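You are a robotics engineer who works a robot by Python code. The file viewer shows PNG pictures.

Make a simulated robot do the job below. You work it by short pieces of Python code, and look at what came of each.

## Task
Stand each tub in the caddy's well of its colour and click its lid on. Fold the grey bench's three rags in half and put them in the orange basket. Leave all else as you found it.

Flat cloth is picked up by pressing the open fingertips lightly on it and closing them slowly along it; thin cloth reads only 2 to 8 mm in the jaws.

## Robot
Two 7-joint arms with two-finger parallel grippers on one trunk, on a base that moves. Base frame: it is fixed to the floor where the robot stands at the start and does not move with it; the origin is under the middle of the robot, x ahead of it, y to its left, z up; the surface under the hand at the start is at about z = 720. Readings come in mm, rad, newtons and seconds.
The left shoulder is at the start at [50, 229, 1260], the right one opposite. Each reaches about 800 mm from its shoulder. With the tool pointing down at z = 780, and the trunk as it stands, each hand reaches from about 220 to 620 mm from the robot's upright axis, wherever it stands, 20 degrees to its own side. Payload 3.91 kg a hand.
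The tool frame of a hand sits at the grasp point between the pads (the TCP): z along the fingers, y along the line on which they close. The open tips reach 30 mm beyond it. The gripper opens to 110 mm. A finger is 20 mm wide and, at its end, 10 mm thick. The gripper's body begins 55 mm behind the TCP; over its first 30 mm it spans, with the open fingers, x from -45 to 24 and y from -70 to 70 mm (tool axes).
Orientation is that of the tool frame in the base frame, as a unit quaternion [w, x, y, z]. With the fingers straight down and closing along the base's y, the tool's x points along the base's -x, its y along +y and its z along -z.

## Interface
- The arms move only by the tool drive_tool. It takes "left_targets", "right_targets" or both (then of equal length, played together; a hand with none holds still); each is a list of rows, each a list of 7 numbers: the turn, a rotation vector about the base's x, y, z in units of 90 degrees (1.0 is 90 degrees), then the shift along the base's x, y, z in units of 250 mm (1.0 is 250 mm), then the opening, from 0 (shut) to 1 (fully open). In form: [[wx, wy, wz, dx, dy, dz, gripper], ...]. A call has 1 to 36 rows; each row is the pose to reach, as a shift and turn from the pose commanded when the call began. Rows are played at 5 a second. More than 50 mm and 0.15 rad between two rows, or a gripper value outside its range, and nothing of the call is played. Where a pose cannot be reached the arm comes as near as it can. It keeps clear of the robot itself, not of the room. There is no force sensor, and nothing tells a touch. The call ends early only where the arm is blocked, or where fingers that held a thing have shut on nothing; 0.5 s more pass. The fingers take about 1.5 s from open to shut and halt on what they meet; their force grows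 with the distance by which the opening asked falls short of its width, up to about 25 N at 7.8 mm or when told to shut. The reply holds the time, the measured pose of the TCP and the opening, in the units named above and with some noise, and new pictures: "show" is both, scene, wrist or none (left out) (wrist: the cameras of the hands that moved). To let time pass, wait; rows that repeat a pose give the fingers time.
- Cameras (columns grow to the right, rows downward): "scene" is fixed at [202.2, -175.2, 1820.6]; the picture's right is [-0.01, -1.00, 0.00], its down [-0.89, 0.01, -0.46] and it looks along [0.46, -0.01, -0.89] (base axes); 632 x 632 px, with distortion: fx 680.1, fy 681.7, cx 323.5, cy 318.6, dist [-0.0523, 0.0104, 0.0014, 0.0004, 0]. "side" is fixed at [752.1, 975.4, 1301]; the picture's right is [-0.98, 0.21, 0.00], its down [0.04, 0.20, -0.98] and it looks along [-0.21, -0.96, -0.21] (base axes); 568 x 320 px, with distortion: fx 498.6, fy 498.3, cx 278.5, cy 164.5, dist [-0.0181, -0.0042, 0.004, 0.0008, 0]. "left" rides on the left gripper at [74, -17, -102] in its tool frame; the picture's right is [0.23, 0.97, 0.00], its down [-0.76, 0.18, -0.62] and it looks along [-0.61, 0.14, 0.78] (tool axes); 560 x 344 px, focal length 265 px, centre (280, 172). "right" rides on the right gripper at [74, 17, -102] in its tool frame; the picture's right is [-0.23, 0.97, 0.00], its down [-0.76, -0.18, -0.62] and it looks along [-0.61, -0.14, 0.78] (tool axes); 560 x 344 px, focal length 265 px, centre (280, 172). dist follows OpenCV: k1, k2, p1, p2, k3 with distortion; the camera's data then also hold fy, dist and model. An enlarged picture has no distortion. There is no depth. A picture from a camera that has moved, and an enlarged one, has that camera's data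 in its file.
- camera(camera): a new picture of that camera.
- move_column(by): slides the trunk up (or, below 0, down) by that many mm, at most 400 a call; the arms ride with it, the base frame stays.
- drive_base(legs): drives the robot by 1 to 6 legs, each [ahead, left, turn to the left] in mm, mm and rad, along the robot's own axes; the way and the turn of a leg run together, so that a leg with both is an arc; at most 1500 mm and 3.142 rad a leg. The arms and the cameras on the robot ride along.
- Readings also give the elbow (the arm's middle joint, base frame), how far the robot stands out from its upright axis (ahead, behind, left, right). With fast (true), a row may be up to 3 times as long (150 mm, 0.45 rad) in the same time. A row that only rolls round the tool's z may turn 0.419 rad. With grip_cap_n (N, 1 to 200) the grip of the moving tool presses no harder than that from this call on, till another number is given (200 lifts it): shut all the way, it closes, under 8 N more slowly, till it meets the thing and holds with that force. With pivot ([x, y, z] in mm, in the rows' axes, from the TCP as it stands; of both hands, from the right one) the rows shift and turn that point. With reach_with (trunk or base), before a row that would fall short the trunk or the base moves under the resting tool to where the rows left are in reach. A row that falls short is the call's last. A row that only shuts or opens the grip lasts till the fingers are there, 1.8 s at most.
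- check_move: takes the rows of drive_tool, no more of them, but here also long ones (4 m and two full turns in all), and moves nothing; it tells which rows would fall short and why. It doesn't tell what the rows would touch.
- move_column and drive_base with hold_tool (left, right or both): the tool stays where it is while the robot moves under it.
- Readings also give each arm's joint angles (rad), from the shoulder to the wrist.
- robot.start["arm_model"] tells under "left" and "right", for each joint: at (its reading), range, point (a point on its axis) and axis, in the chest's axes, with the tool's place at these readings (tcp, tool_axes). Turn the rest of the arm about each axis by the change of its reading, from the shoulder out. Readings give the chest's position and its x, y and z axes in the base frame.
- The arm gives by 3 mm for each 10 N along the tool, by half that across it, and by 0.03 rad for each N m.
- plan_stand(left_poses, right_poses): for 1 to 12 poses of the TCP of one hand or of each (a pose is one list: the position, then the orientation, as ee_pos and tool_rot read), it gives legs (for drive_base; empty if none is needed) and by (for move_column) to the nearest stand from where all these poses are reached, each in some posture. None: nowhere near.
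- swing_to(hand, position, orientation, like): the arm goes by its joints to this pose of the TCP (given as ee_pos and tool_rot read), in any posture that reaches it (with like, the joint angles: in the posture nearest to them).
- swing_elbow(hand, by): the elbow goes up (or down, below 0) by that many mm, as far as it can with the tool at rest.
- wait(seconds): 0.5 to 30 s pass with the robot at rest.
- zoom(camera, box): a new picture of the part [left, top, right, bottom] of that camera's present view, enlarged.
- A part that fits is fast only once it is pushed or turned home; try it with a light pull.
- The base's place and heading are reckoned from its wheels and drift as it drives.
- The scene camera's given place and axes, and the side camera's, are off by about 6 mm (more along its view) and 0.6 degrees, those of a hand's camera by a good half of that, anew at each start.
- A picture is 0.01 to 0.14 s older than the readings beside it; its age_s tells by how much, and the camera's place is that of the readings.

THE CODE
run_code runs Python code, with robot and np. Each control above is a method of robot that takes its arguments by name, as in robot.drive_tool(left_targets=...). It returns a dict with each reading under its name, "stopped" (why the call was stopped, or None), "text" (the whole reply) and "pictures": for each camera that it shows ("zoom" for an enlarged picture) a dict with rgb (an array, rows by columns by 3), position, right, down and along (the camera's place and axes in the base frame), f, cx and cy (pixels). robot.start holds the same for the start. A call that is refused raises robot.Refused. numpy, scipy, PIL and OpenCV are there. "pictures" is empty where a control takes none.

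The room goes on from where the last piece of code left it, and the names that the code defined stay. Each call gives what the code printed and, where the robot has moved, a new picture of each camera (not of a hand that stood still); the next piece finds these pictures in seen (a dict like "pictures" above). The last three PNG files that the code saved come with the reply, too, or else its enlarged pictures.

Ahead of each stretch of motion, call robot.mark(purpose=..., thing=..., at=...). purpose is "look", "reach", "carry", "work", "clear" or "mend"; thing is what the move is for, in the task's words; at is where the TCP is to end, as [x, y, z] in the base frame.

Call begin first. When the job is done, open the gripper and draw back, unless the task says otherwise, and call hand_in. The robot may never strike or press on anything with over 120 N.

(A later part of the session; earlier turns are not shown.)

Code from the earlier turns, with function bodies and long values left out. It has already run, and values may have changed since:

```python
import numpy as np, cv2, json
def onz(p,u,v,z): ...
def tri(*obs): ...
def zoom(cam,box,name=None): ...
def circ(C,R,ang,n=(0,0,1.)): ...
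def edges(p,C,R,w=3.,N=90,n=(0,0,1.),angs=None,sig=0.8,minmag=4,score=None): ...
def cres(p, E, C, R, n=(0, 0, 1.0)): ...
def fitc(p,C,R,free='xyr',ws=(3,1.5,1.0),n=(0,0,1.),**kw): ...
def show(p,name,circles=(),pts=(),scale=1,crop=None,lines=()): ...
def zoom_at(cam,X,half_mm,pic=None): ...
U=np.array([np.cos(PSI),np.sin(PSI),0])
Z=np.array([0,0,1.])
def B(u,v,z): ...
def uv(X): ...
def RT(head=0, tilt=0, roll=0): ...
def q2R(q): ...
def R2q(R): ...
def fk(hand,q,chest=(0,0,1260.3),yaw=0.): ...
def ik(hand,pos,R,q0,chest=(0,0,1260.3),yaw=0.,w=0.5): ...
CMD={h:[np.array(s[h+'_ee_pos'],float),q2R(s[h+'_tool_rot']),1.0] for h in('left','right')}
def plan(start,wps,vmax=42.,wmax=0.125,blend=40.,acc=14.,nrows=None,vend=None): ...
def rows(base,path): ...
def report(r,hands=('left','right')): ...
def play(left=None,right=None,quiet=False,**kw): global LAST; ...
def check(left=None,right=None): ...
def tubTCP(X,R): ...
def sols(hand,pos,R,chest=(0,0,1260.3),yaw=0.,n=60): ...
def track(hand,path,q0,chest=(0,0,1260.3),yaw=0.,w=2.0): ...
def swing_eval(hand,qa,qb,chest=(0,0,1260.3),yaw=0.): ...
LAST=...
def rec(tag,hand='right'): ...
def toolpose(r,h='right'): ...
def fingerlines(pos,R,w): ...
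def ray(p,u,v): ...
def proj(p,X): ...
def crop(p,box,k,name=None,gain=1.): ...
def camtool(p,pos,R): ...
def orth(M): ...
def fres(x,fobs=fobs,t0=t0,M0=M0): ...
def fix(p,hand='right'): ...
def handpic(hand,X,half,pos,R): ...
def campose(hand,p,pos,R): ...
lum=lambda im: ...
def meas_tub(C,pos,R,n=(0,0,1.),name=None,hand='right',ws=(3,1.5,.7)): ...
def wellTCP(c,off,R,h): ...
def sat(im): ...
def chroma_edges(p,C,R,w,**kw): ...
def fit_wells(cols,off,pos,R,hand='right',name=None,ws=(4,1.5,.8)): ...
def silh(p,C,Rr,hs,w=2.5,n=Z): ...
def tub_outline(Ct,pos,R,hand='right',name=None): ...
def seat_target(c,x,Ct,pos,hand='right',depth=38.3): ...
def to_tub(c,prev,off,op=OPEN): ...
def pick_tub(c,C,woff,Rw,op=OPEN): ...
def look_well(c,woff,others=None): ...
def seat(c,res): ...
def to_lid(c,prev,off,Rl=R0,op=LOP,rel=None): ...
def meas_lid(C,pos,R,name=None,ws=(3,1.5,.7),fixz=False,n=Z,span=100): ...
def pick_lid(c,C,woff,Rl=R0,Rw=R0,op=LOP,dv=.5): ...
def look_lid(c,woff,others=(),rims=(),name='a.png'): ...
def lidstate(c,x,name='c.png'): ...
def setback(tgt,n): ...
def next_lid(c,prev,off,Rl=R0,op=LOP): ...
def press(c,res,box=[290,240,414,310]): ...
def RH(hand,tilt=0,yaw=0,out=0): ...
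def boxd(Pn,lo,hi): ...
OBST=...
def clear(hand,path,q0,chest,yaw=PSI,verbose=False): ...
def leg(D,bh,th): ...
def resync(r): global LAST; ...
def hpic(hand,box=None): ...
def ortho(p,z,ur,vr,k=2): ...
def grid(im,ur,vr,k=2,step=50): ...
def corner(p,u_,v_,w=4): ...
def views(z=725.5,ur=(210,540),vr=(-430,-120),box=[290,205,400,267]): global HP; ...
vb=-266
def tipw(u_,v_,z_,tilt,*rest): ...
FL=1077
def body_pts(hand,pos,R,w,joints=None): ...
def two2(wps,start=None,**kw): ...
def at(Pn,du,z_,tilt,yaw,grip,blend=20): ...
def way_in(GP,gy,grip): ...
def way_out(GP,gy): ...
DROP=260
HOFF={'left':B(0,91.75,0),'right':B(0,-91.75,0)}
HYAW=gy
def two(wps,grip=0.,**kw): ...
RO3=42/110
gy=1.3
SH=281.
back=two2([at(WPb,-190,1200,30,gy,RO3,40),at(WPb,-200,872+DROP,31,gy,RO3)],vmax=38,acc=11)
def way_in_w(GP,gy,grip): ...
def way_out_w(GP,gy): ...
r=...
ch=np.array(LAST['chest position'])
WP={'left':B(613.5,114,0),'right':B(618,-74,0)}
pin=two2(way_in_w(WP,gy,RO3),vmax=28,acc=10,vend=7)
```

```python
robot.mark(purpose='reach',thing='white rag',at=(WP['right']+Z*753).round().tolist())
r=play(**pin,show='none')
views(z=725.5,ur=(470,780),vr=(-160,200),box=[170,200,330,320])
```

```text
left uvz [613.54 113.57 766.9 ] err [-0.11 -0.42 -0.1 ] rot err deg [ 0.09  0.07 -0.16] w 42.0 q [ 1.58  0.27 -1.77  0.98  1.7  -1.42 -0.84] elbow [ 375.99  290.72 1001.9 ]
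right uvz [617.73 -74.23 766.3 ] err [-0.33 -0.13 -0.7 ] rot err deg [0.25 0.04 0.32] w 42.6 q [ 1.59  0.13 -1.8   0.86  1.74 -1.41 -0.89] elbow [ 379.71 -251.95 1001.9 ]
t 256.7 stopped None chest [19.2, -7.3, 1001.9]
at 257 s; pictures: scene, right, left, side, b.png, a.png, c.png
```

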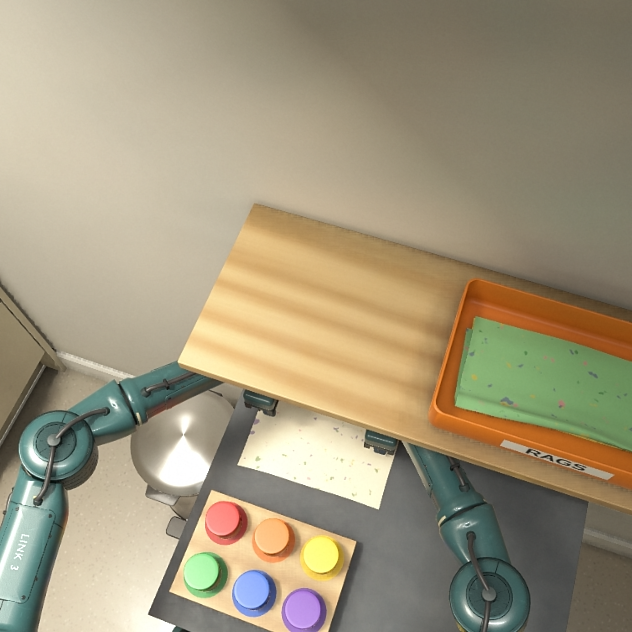

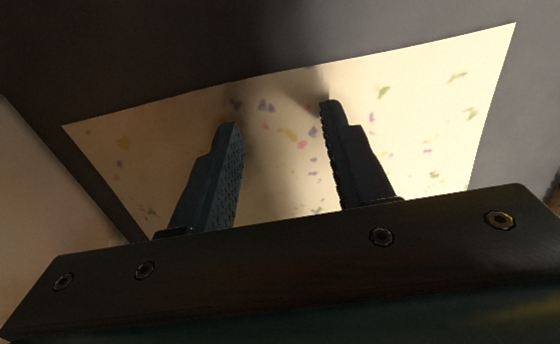

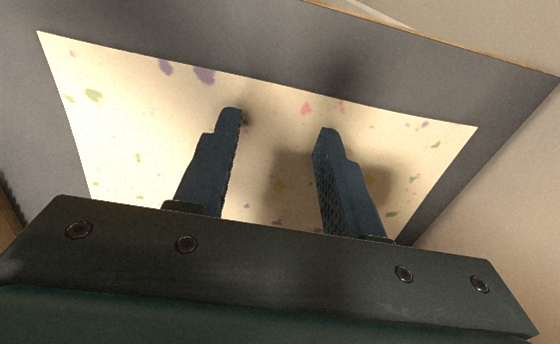

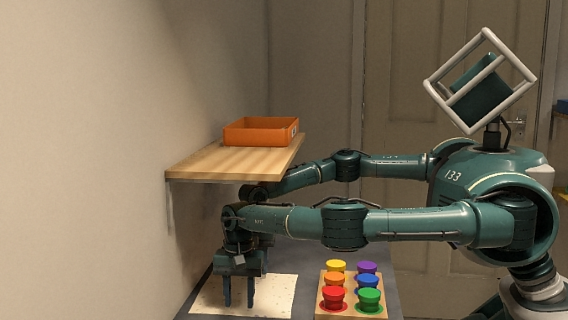

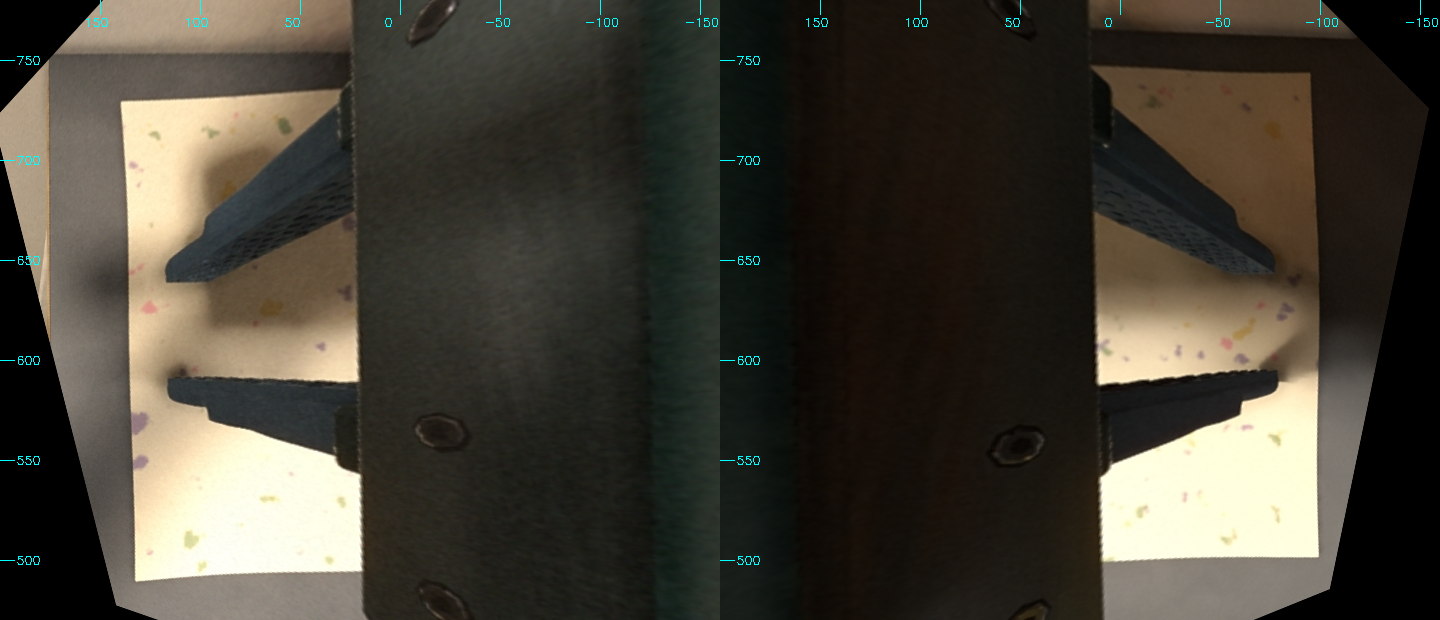

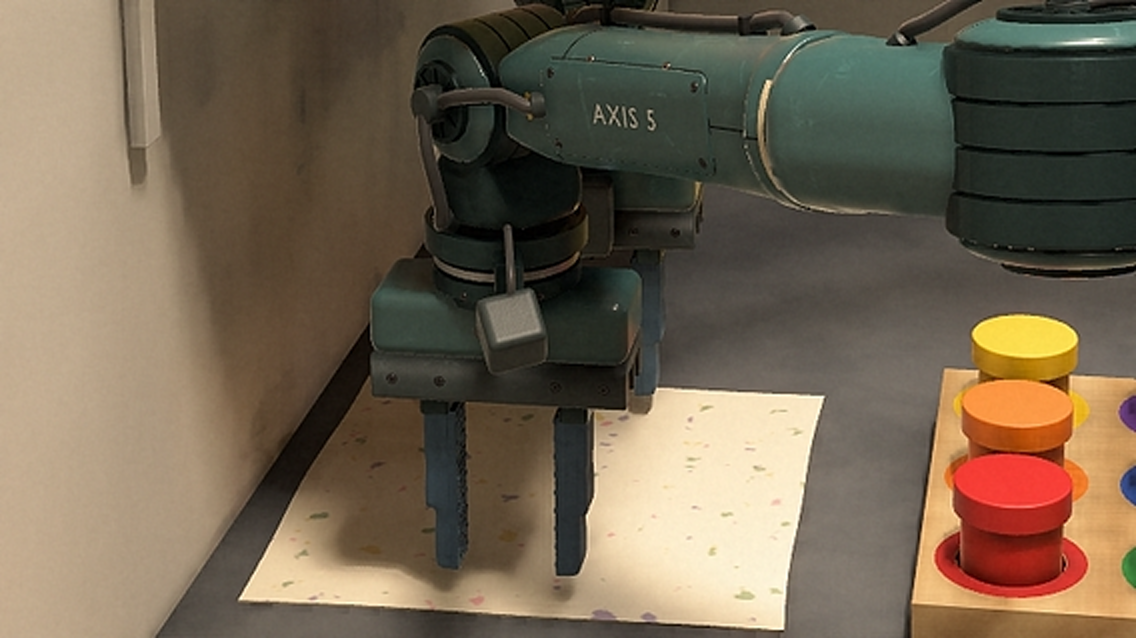

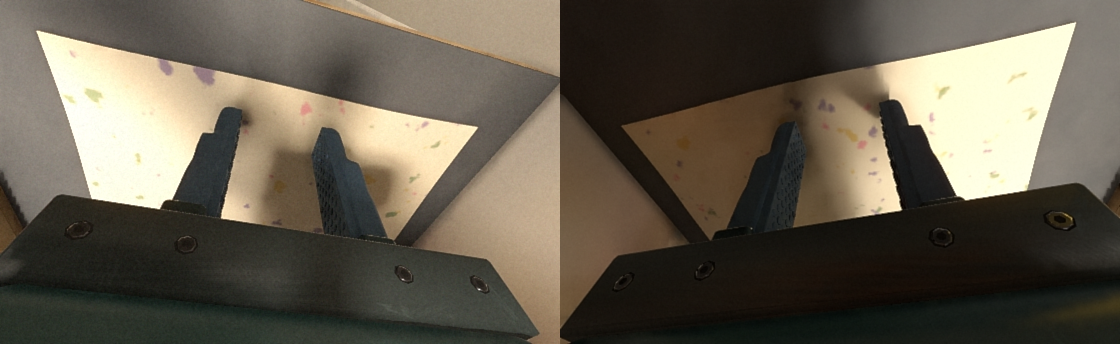

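```python
WP={'left':B(611,110.5,0),'right':B(623,-75,0)}
PIN={'left':WP['left']+Z*751.7,'right':WP['right']+Z*753.0}
pp={h:[[PIN[h]+k*Z,RH(h,0,gy),RO3] for k in (8,3,0)] for h in PIN}
r=play(**pp,show='none')
views(z=725.5,ur=(470,780),vr=(-160,200),box=[170,200,330,320])
```

```text
left uvz [610.67 110.92 754.8 ] err [-0.16  0.51  3.1 ] rot err deg [ 0.25  0.04 -0.16] w 42.0 q [ 1.56  0.26 -1.78  0.99  1.68 -1.4  -0.83] elbow [375.33 289.62 995.1 ]
right uvz [623.89 -74.75 755.9 ] err [ 0.92 -0.07  2.9 ] rot err deg [ 0.13 -0.19  0.16] w 42.6 q [ 1.56  0.11 -1.8   0.8   1.73 -1.4  -0.93] elbow [ 380.18 -244.22  993.9 ]
t 258.2 stopped None chest [18.7, -7.0, 1002.0]
at 258 s; pictures: scene, right, left, side, b.png, a.png, c.png
```

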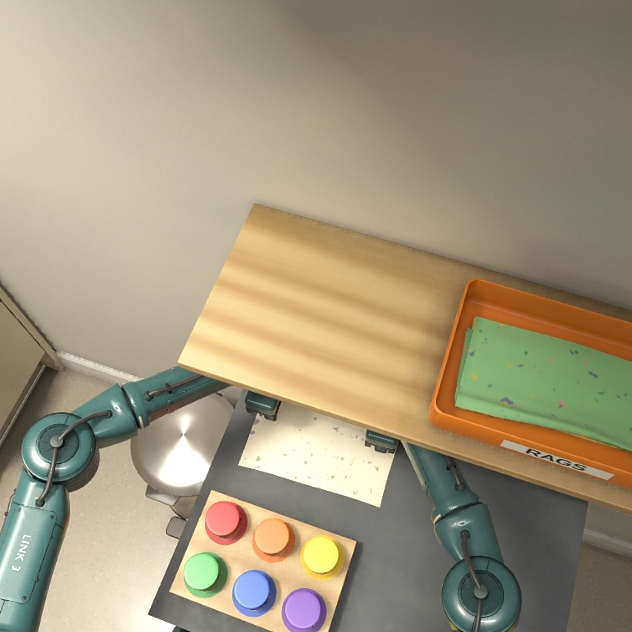

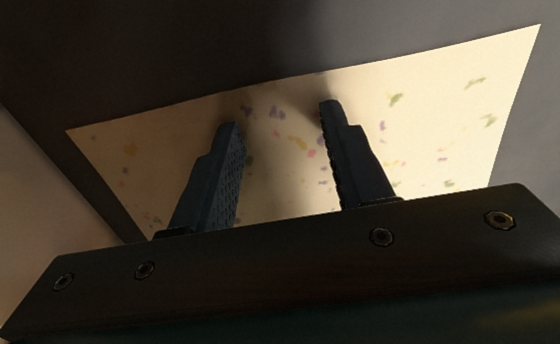

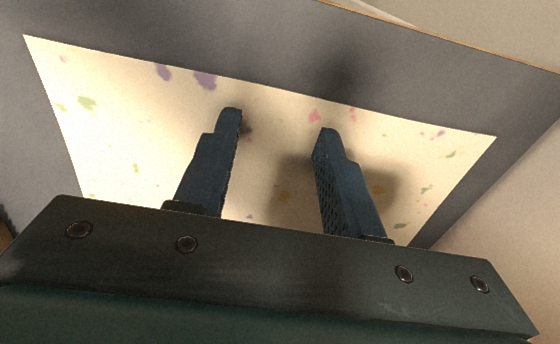

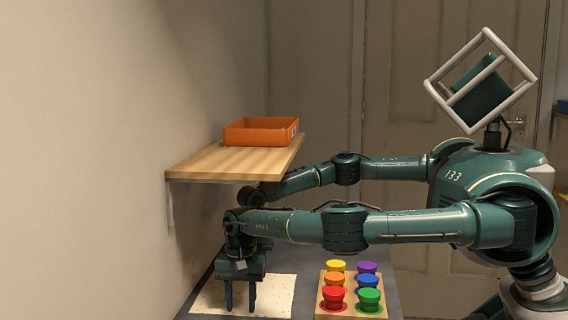

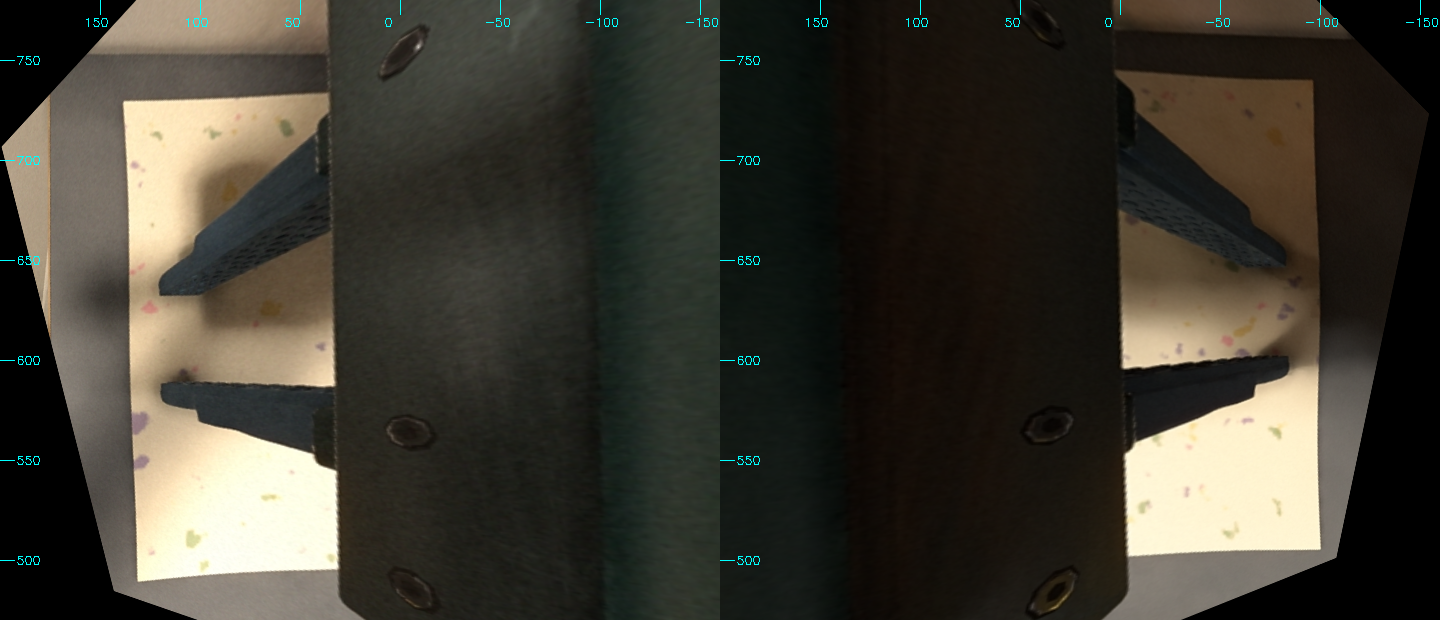

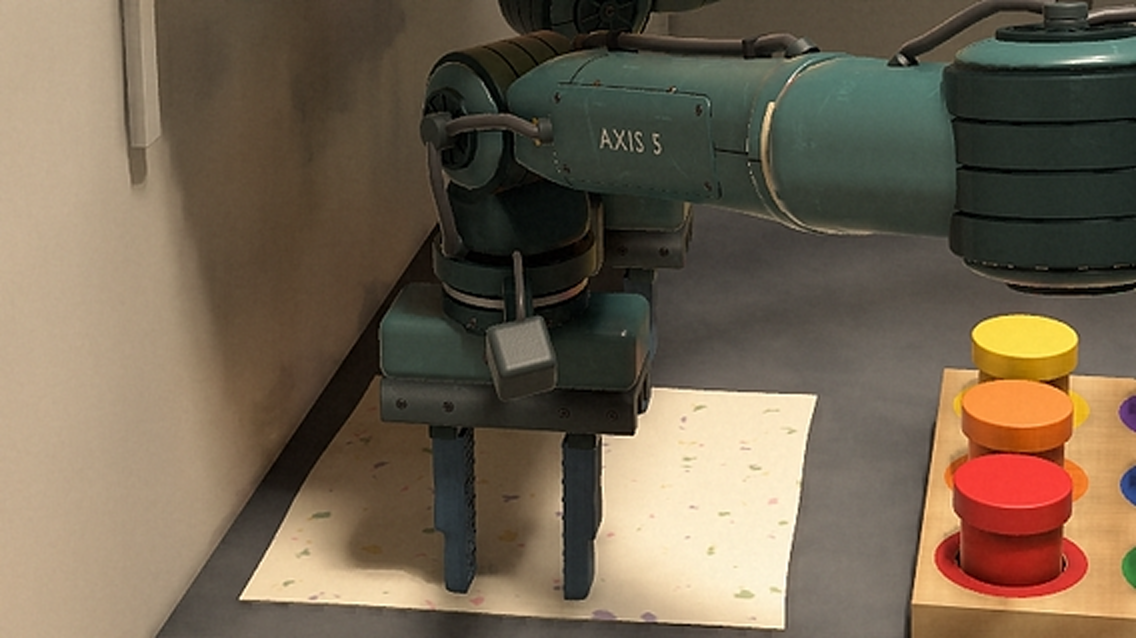

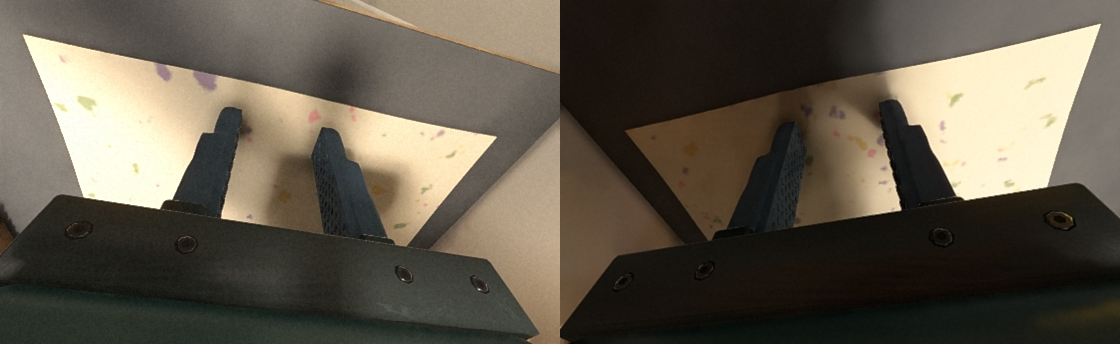

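```python
robot.mark(purpose='work',thing='white rag: pinch its middle line to fold it in half',at=PIN['right'].round().tolist())
pc={h:[[PIN[h],RH(h,0,gy),w/110] for w in (37,32,27,22)] for h in PIN}
r=play(**pc,show='none')
views(z=725.5,ur=(470,780),vr=(-160,200),box=[170,200,330,320])
```

```text
left uvz [610.11 110.71 754.7 ] err [-0.76  0.51  3.  ] rot err deg [ 0.12  0.23 -0.16] w 21.9 q [ 1.56  0.27 -1.77  0.99  1.68 -1.4  -0.83] elbow [375.33 289.62 995.1 ]
right uvz [622.59 -74.69 755.8 ] err [-0.28  0.43  2.8 ] rot err deg [ 0.08 -0.51  0.09] w 21.9 q [ 1.56  0.11 -1.8   0.81  1.72 -1.39 -0.92] elbow [ 379.8  -246.38  994.  ]
t 259.7 stopped None chest [18.3, -6.8, 1001.9]
at 260 s; pictures: scene, right, left, side, b.png, a.png, c.png
```

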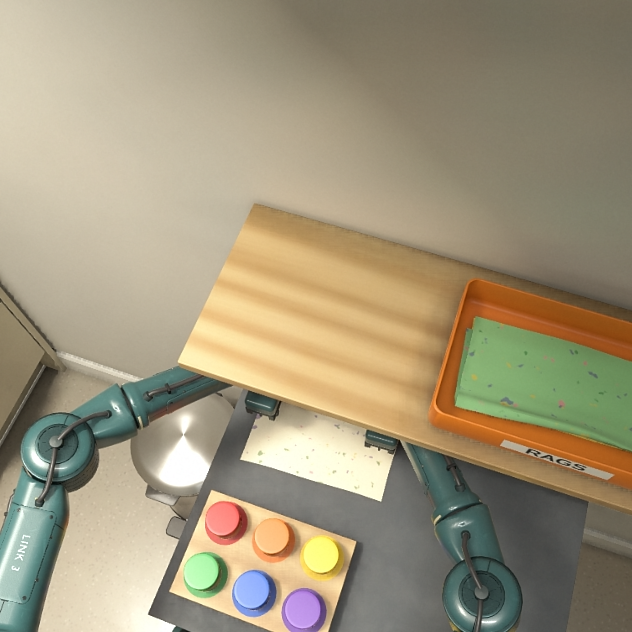

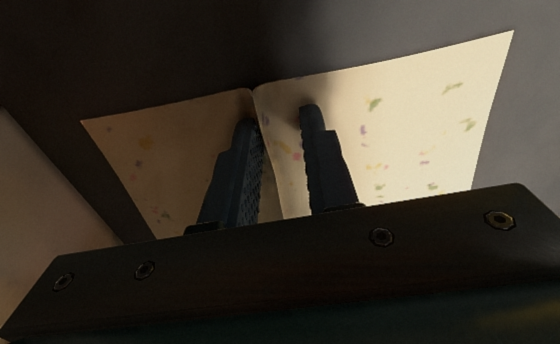

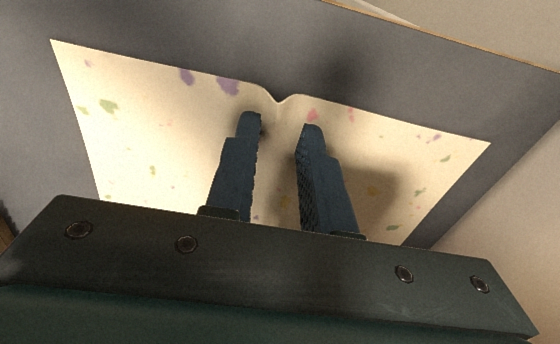

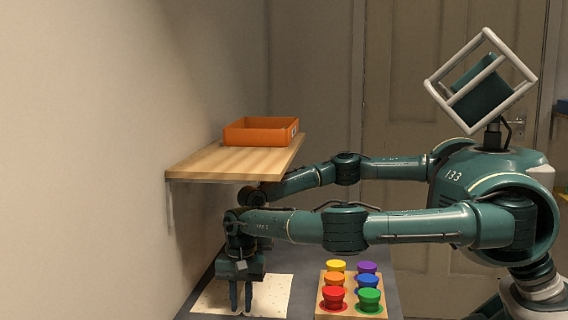

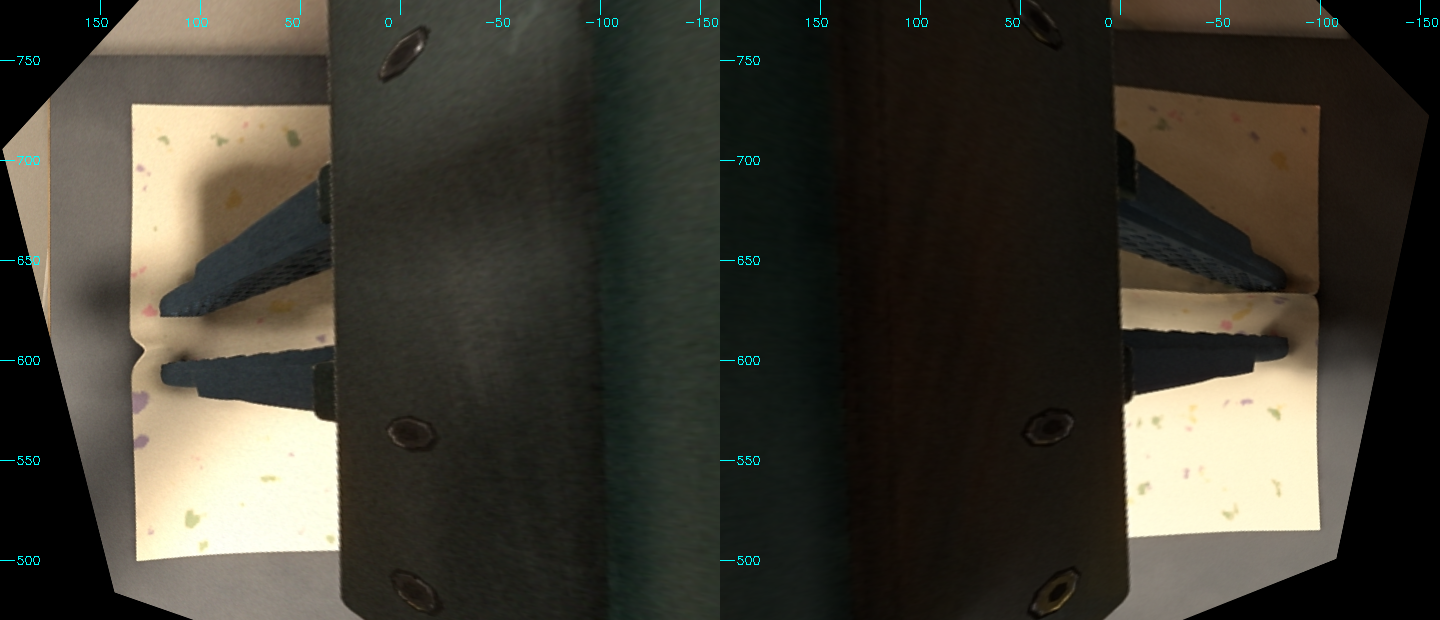

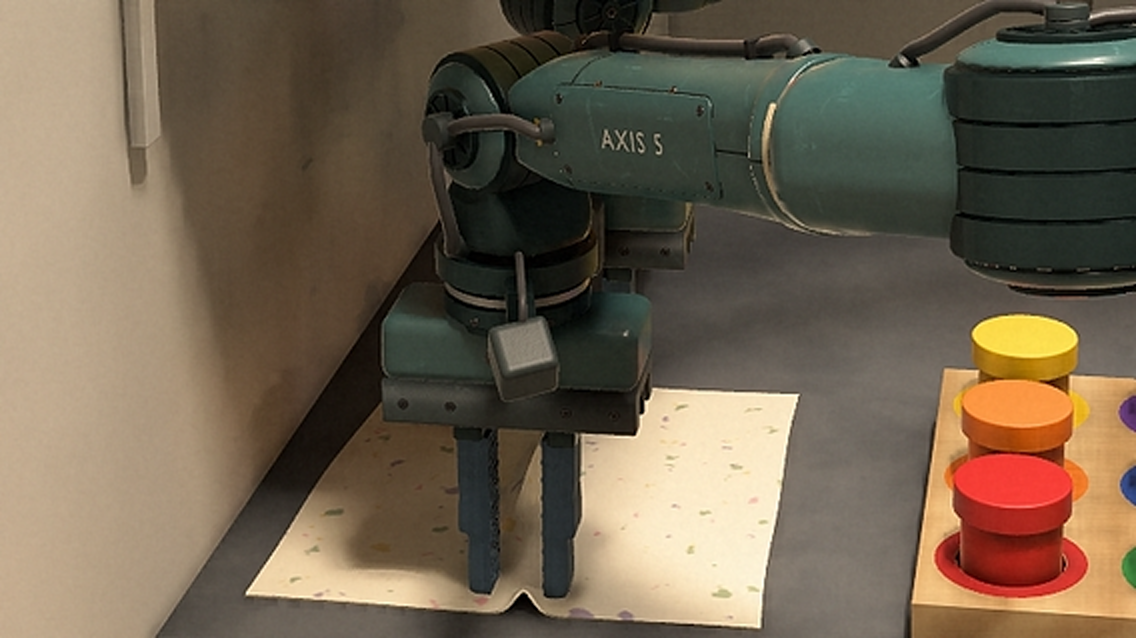

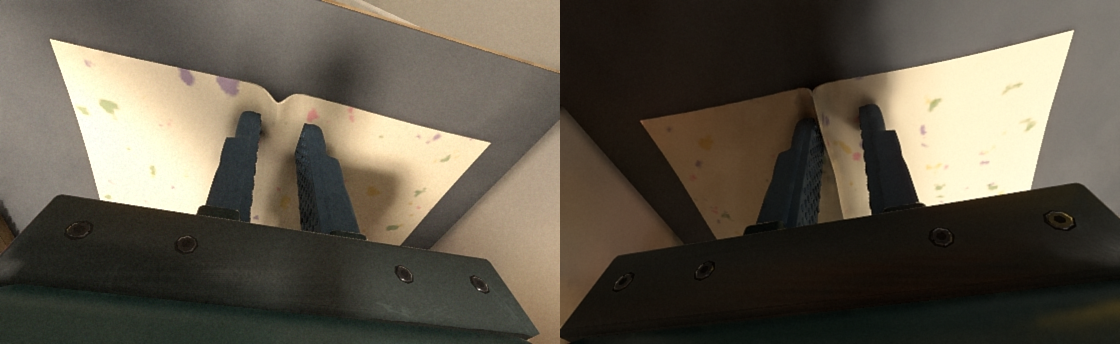

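```python
pc={'left':[[PIN['left']+U*0.6,RH('left',-1.2,gy),w/110] for w in (22,17,12,0)],
    'right':[[PIN['right'],RH('right',0,gy),w/110] for w in (22,17,12,0)]}
r=play(**pc,show='none')
views(z=725.5,ur=(470,780),vr=(-160,200),box=[170,200,330,320])
```

```text
left uvz [611.59 109.87 754.7 ] err [-0.22 -0.59  3.  ] rot err deg [-0.23 -0.18 -0.  ] w 2.7 q [ 1.56  0.25 -1.77  0.96  1.69 -1.41 -0.85] elbow [376.7  285.87 992.9 ]
right uvz [622.61 -74.47 755.9 ] err [-0.18  0.63  2.9 ] rot err deg [ 0.32 -0.05  0.25] w 3.3 q [ 1.56  0.11 -1.8   0.8   1.73 -1.4  -0.93] elbow [ 380.06 -244.16  993.  ]
t 265.7 stopped None chest [18.3, -6.8, 1001.9]
at 266 s; pictures: scene, right, left, side, b.png, a.png, c.png
```

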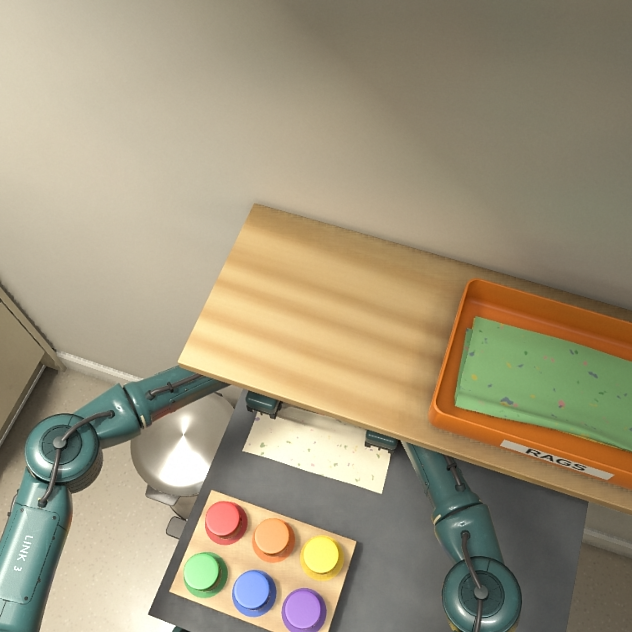

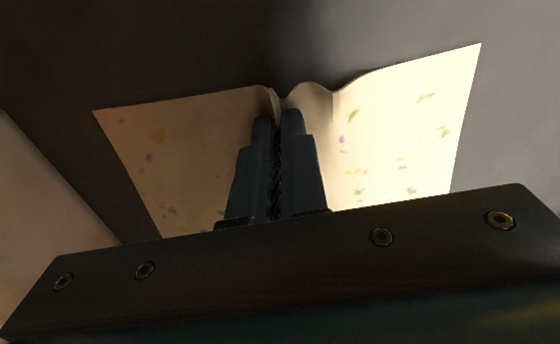

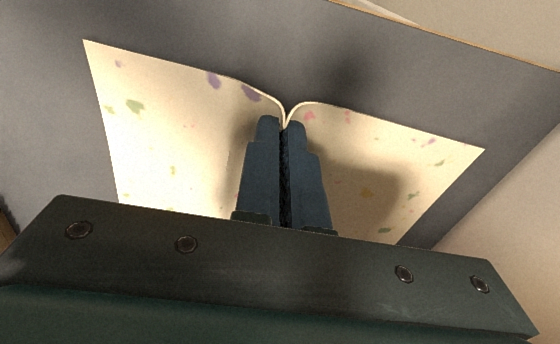

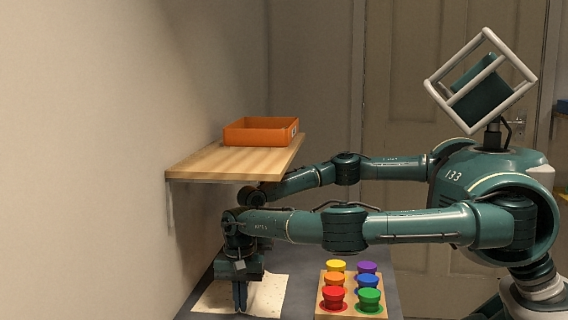

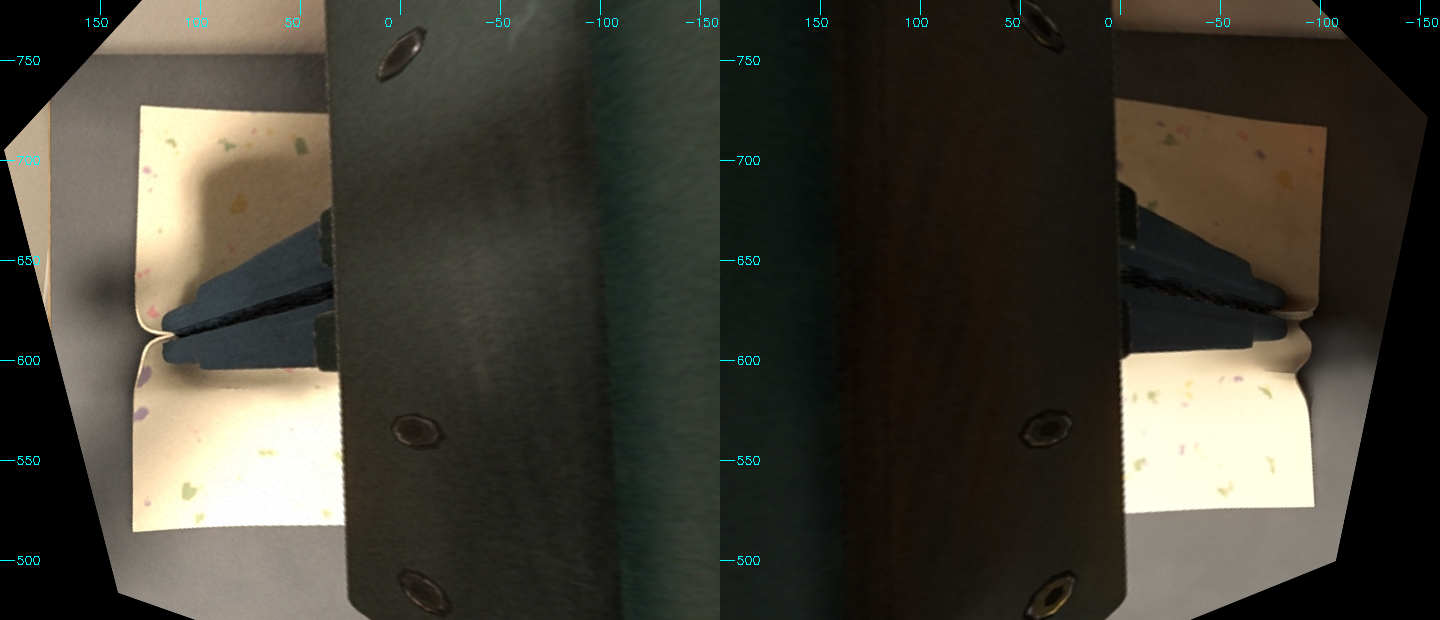

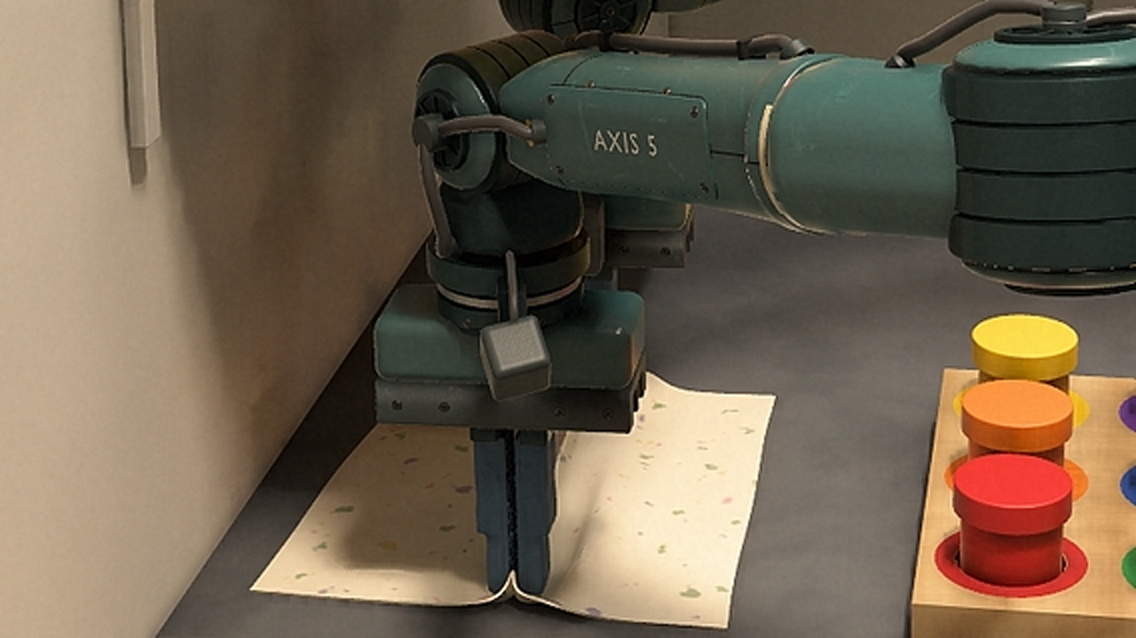

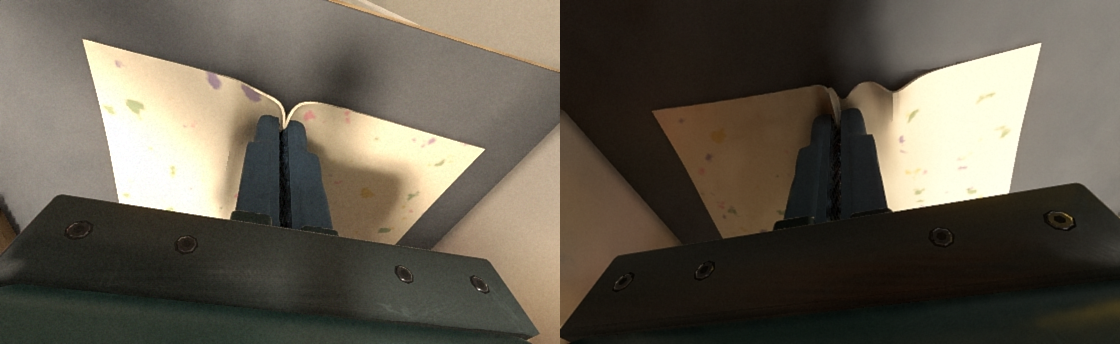

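```python
pout=two2(way_out_w(WP,gy),vmax=22,acc=6,vend=9)
ch=np.array(LAST['chest position'])
t=check(**pout);print(len(pout['left']),t)
ok='every row is in reach' in t
for h in pout:
    c=clear(h,pout[h],LAST[h+'_joint angles'],ch);print(h,c)
    ok&=all(v[0]>=15 for k,v in c[0].items() if k!='bench')
print(ok)
if ok:
    robot.mark(purpose='work',thing='white rag: lift it by its middle line so that it folds in half',at=pout['right'][-1][0].round().tolist())
    r=play(**pout,show='none')
    views(z=800,ur=(280,590),vr=(-160,200),box=[220,150,400,320])
```

```text
20 every row is in reach
left ({'shelf': (25, 3, 105), 'bracket': (31, 3, 100), 'bench': (1, 0, 0)}, np.float64(0.0), array([0.91, 0.66, 0.7 , 0.25, 1.19, 0.41, 2.17]), array([ 2.05,  0.68, -1.55,  2.23,  1.51, -1.6 , -0.  ]), array([ 294.,  408., 1120.]))
right ({'shelf': (19, 3, 106), 'bk_front': (43, 3, 105), 'bk_l': (45, 3, 104), 'bench': (2, 0, 20)}, np.float64(0.0), array([0.88, 0.53, 0.65, 0.34, 1.15, 0.48, 2.11]), array([ 2.09,  0.56, -1.61,  2.14,  1.51, -1.53, -0.01]), array([ 307., -377., 1136.]))
True
left uvz [416.12 110.64 975.2 ] err [0.16 0.09 0.2 ] rot err deg [ 0.05  0.27 -0.43] w 2.4 q [ 2.14  0.68 -1.64  2.23  1.54 -1.53 -0.01] elbow [ 286.15  408.2  1136.  ]
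right uvz [428.42 -75.15 974.9 ] err [ 0.34 -0.28 -0.1 ] rot err deg [-0.02 -0.03  0.25] w 3.0 q [ 2.17  0.55 -1.7   2.14  1.55 -1.45 -0.01] elbow [ 296.44 -375.92 1154.9 ]
t 270.2 stopped None chest [18.9, -7.3, 1001.1]
at 271 s; pictures: scene, right, left, side, b.png, a.png, c.png
```

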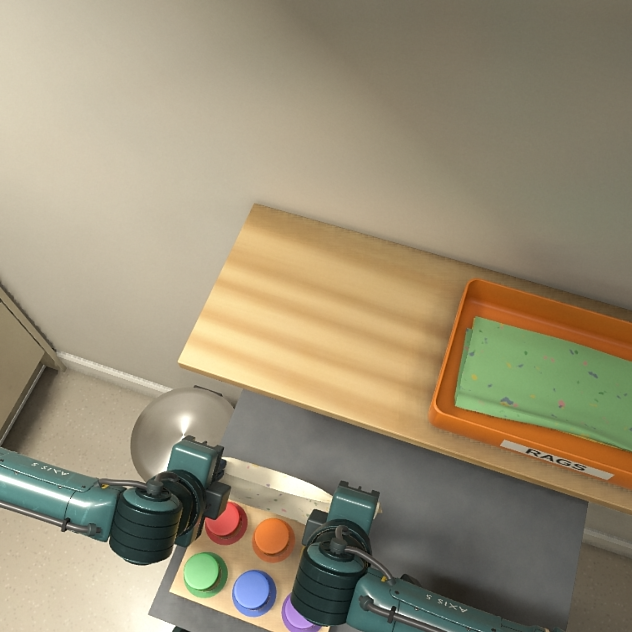

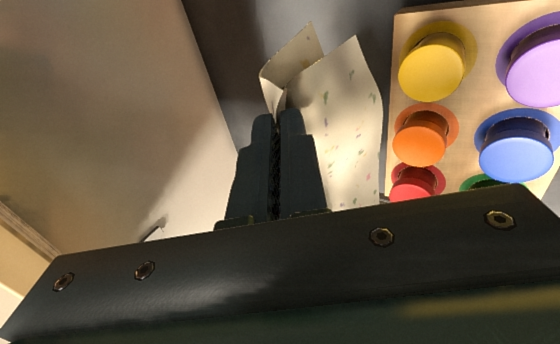

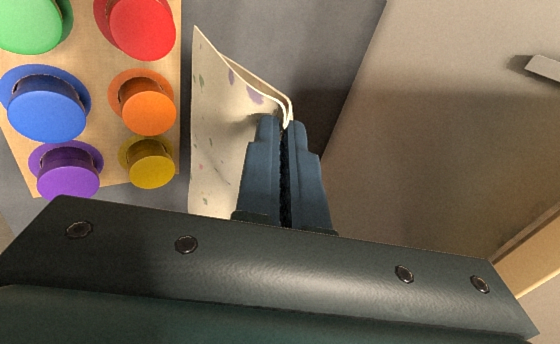

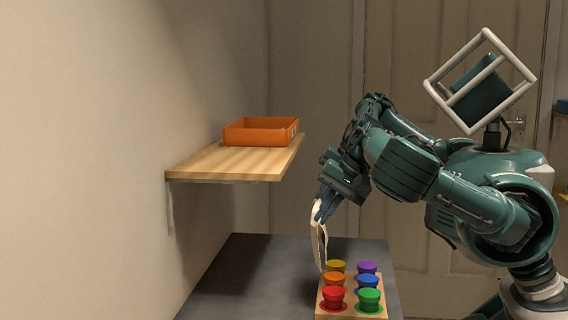

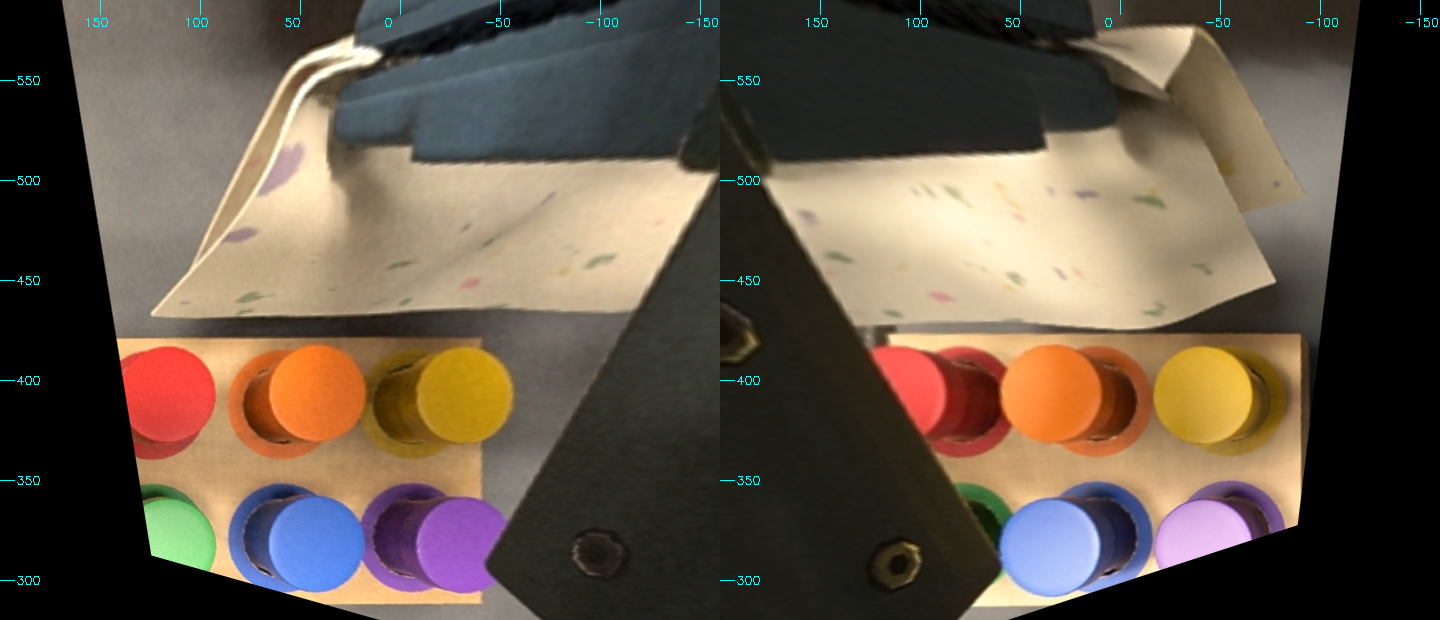

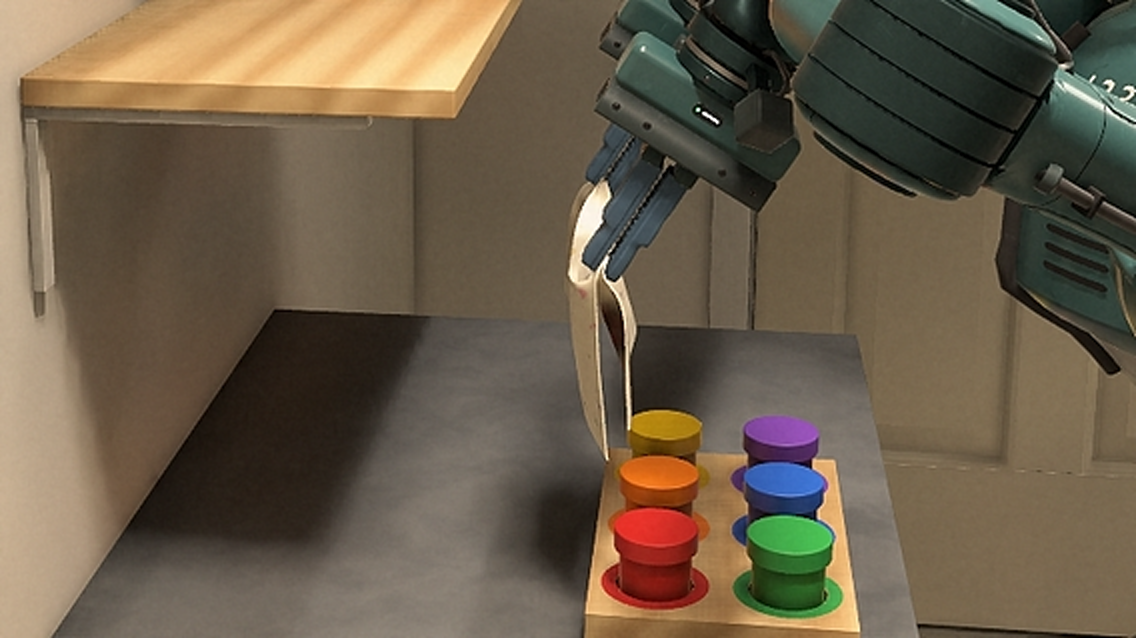

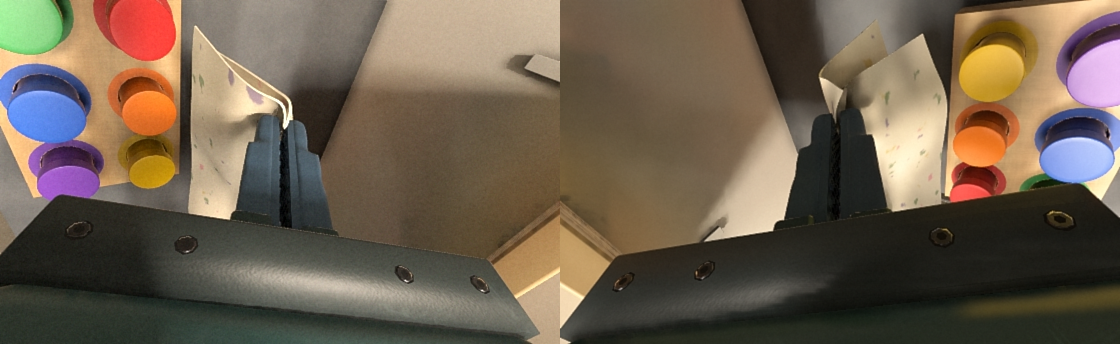

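```python
robot.mark(purpose='carry',thing='folded white rag to the orange basket',at=B(570,vb-93,FL+55).round().tolist())
r=robot.move_column(by=DROP);resync(r)
if not r['stopped']:
    r=robot.drive_base(legs=[[0,-278,0]]);resync(r)
for h in CMD: print(h,uv(CMD[h][0]).round(1),r[h+'_opening'] if h+'_opening' in r else '')
print(r['text'][:900])
print(HOFF,HYAW)
```

```text
base uv [20.08  0.43  0.  ] heading vs bench -0.24000172714422072 stands out [440.0, 300.0, 470.0, 430.0] stopped None
base uv [  21.47 -277.2     0.  ] heading vs bench -0.2972975066573031 stands out [440.0, 300.0, 470.0, 440.0] stopped None
left [ 415.7 -167.  1234.7] 
right [ 427.9 -352.4 1234.2] 
time_s: 278.0
left_ee_pos: [333.0, -299.7, 1234.7]
left_tool_rot: [0.222, 0.783, 0.558, 0.159]
left_width: 2.4
left_joint angles: [2.15, 0.681, -1.653, 2.231, 1.546, -1.518, -0.005]
left_elbow: [311.0, 24.9, 1399.0]
right_ee_pos: [280.7, -478.0, 1234.2]
right_tool_rot: [0.162, -0.561, 0.78, -0.224]
right_width: 3.0
right_joint angles: [2.183, 0.552, -1.707, 2.143, 1.55, -1.44, -0.007]
right_elbow: [52.9, -715.0, 1417.0]
trunk travel left (down, up): [-481.0, 22.0]
robot x, y, heading: [-75.1, -267.7, -0.356]
stands out: [440.0, 300.0, 470.0, 440.0]
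chest position: [-76.8, -268.5, 1261.6]
chest axes: [[0.9386, -0.3449, 0.0], [0.3449, 0.9386, 0.0011], [-0.0004, -0.0011, 1.0]]
{'left': array([31.53, 86.16,  0.  ]), 'right': array([-31.53, -86.16,   0.  ])} -2.3
at 278 s; pictures: scene, right, left, side
```

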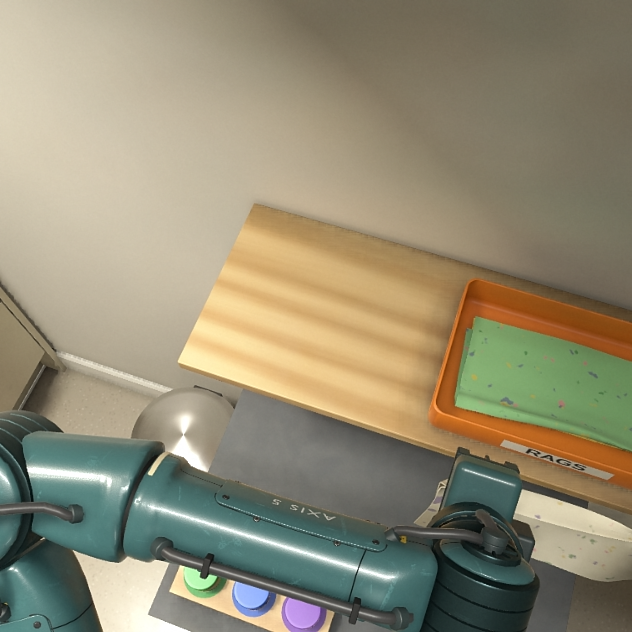

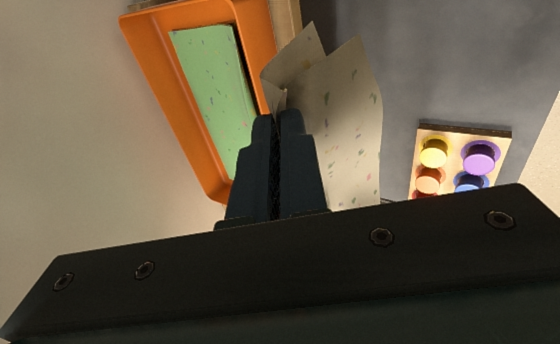

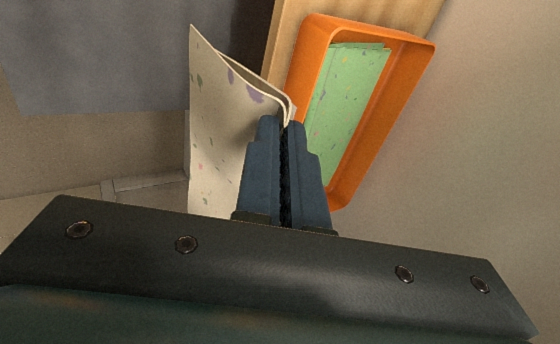

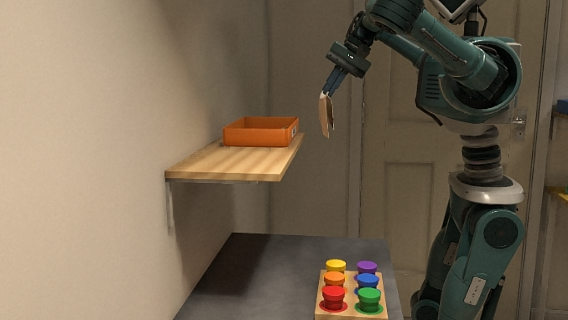

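```python
views(z=1122,ur=(480,780),vr=(-450,-90),box=[195,55,355,145])
HOFF={'left':B(0,92.5,0),'right':B(4,-92.5,0)};HYAW=0.
pa=two([(440,-263,1296,34,45),(645,vb,1288,27)],vmax=32,acc=8,vend=6)
ch=np.array(LAST['chest position'])
print(len(pa['left']),check(**pa))
for h in pa: print(h,clear(h,pa[h],LAST[h+'_joint angles'],ch))
```

```text
13 every row is in reach
left ({}, np.float64(0.0), array([0.77, 0.71, 0.9 , 0.3 , 1.26, 0.46, 2.23]), array([ 2.  ,  0.31, -1.67,  1.1 ,  1.59, -1.46, -0.78]), array([ 345.,   25., 1386.]))
right ({}, np.float64(0.0), array([0.72, 0.63, 0.85, 0.38, 1.23, 0.51, 2.23]), array([ 2.02,  0.23, -1.71,  1.03,  1.63, -1.43, -0.77]), array([ 347., -558., 1392.]))
at 279 s; pictures: scene, side, b.png, a.png, c.png
```

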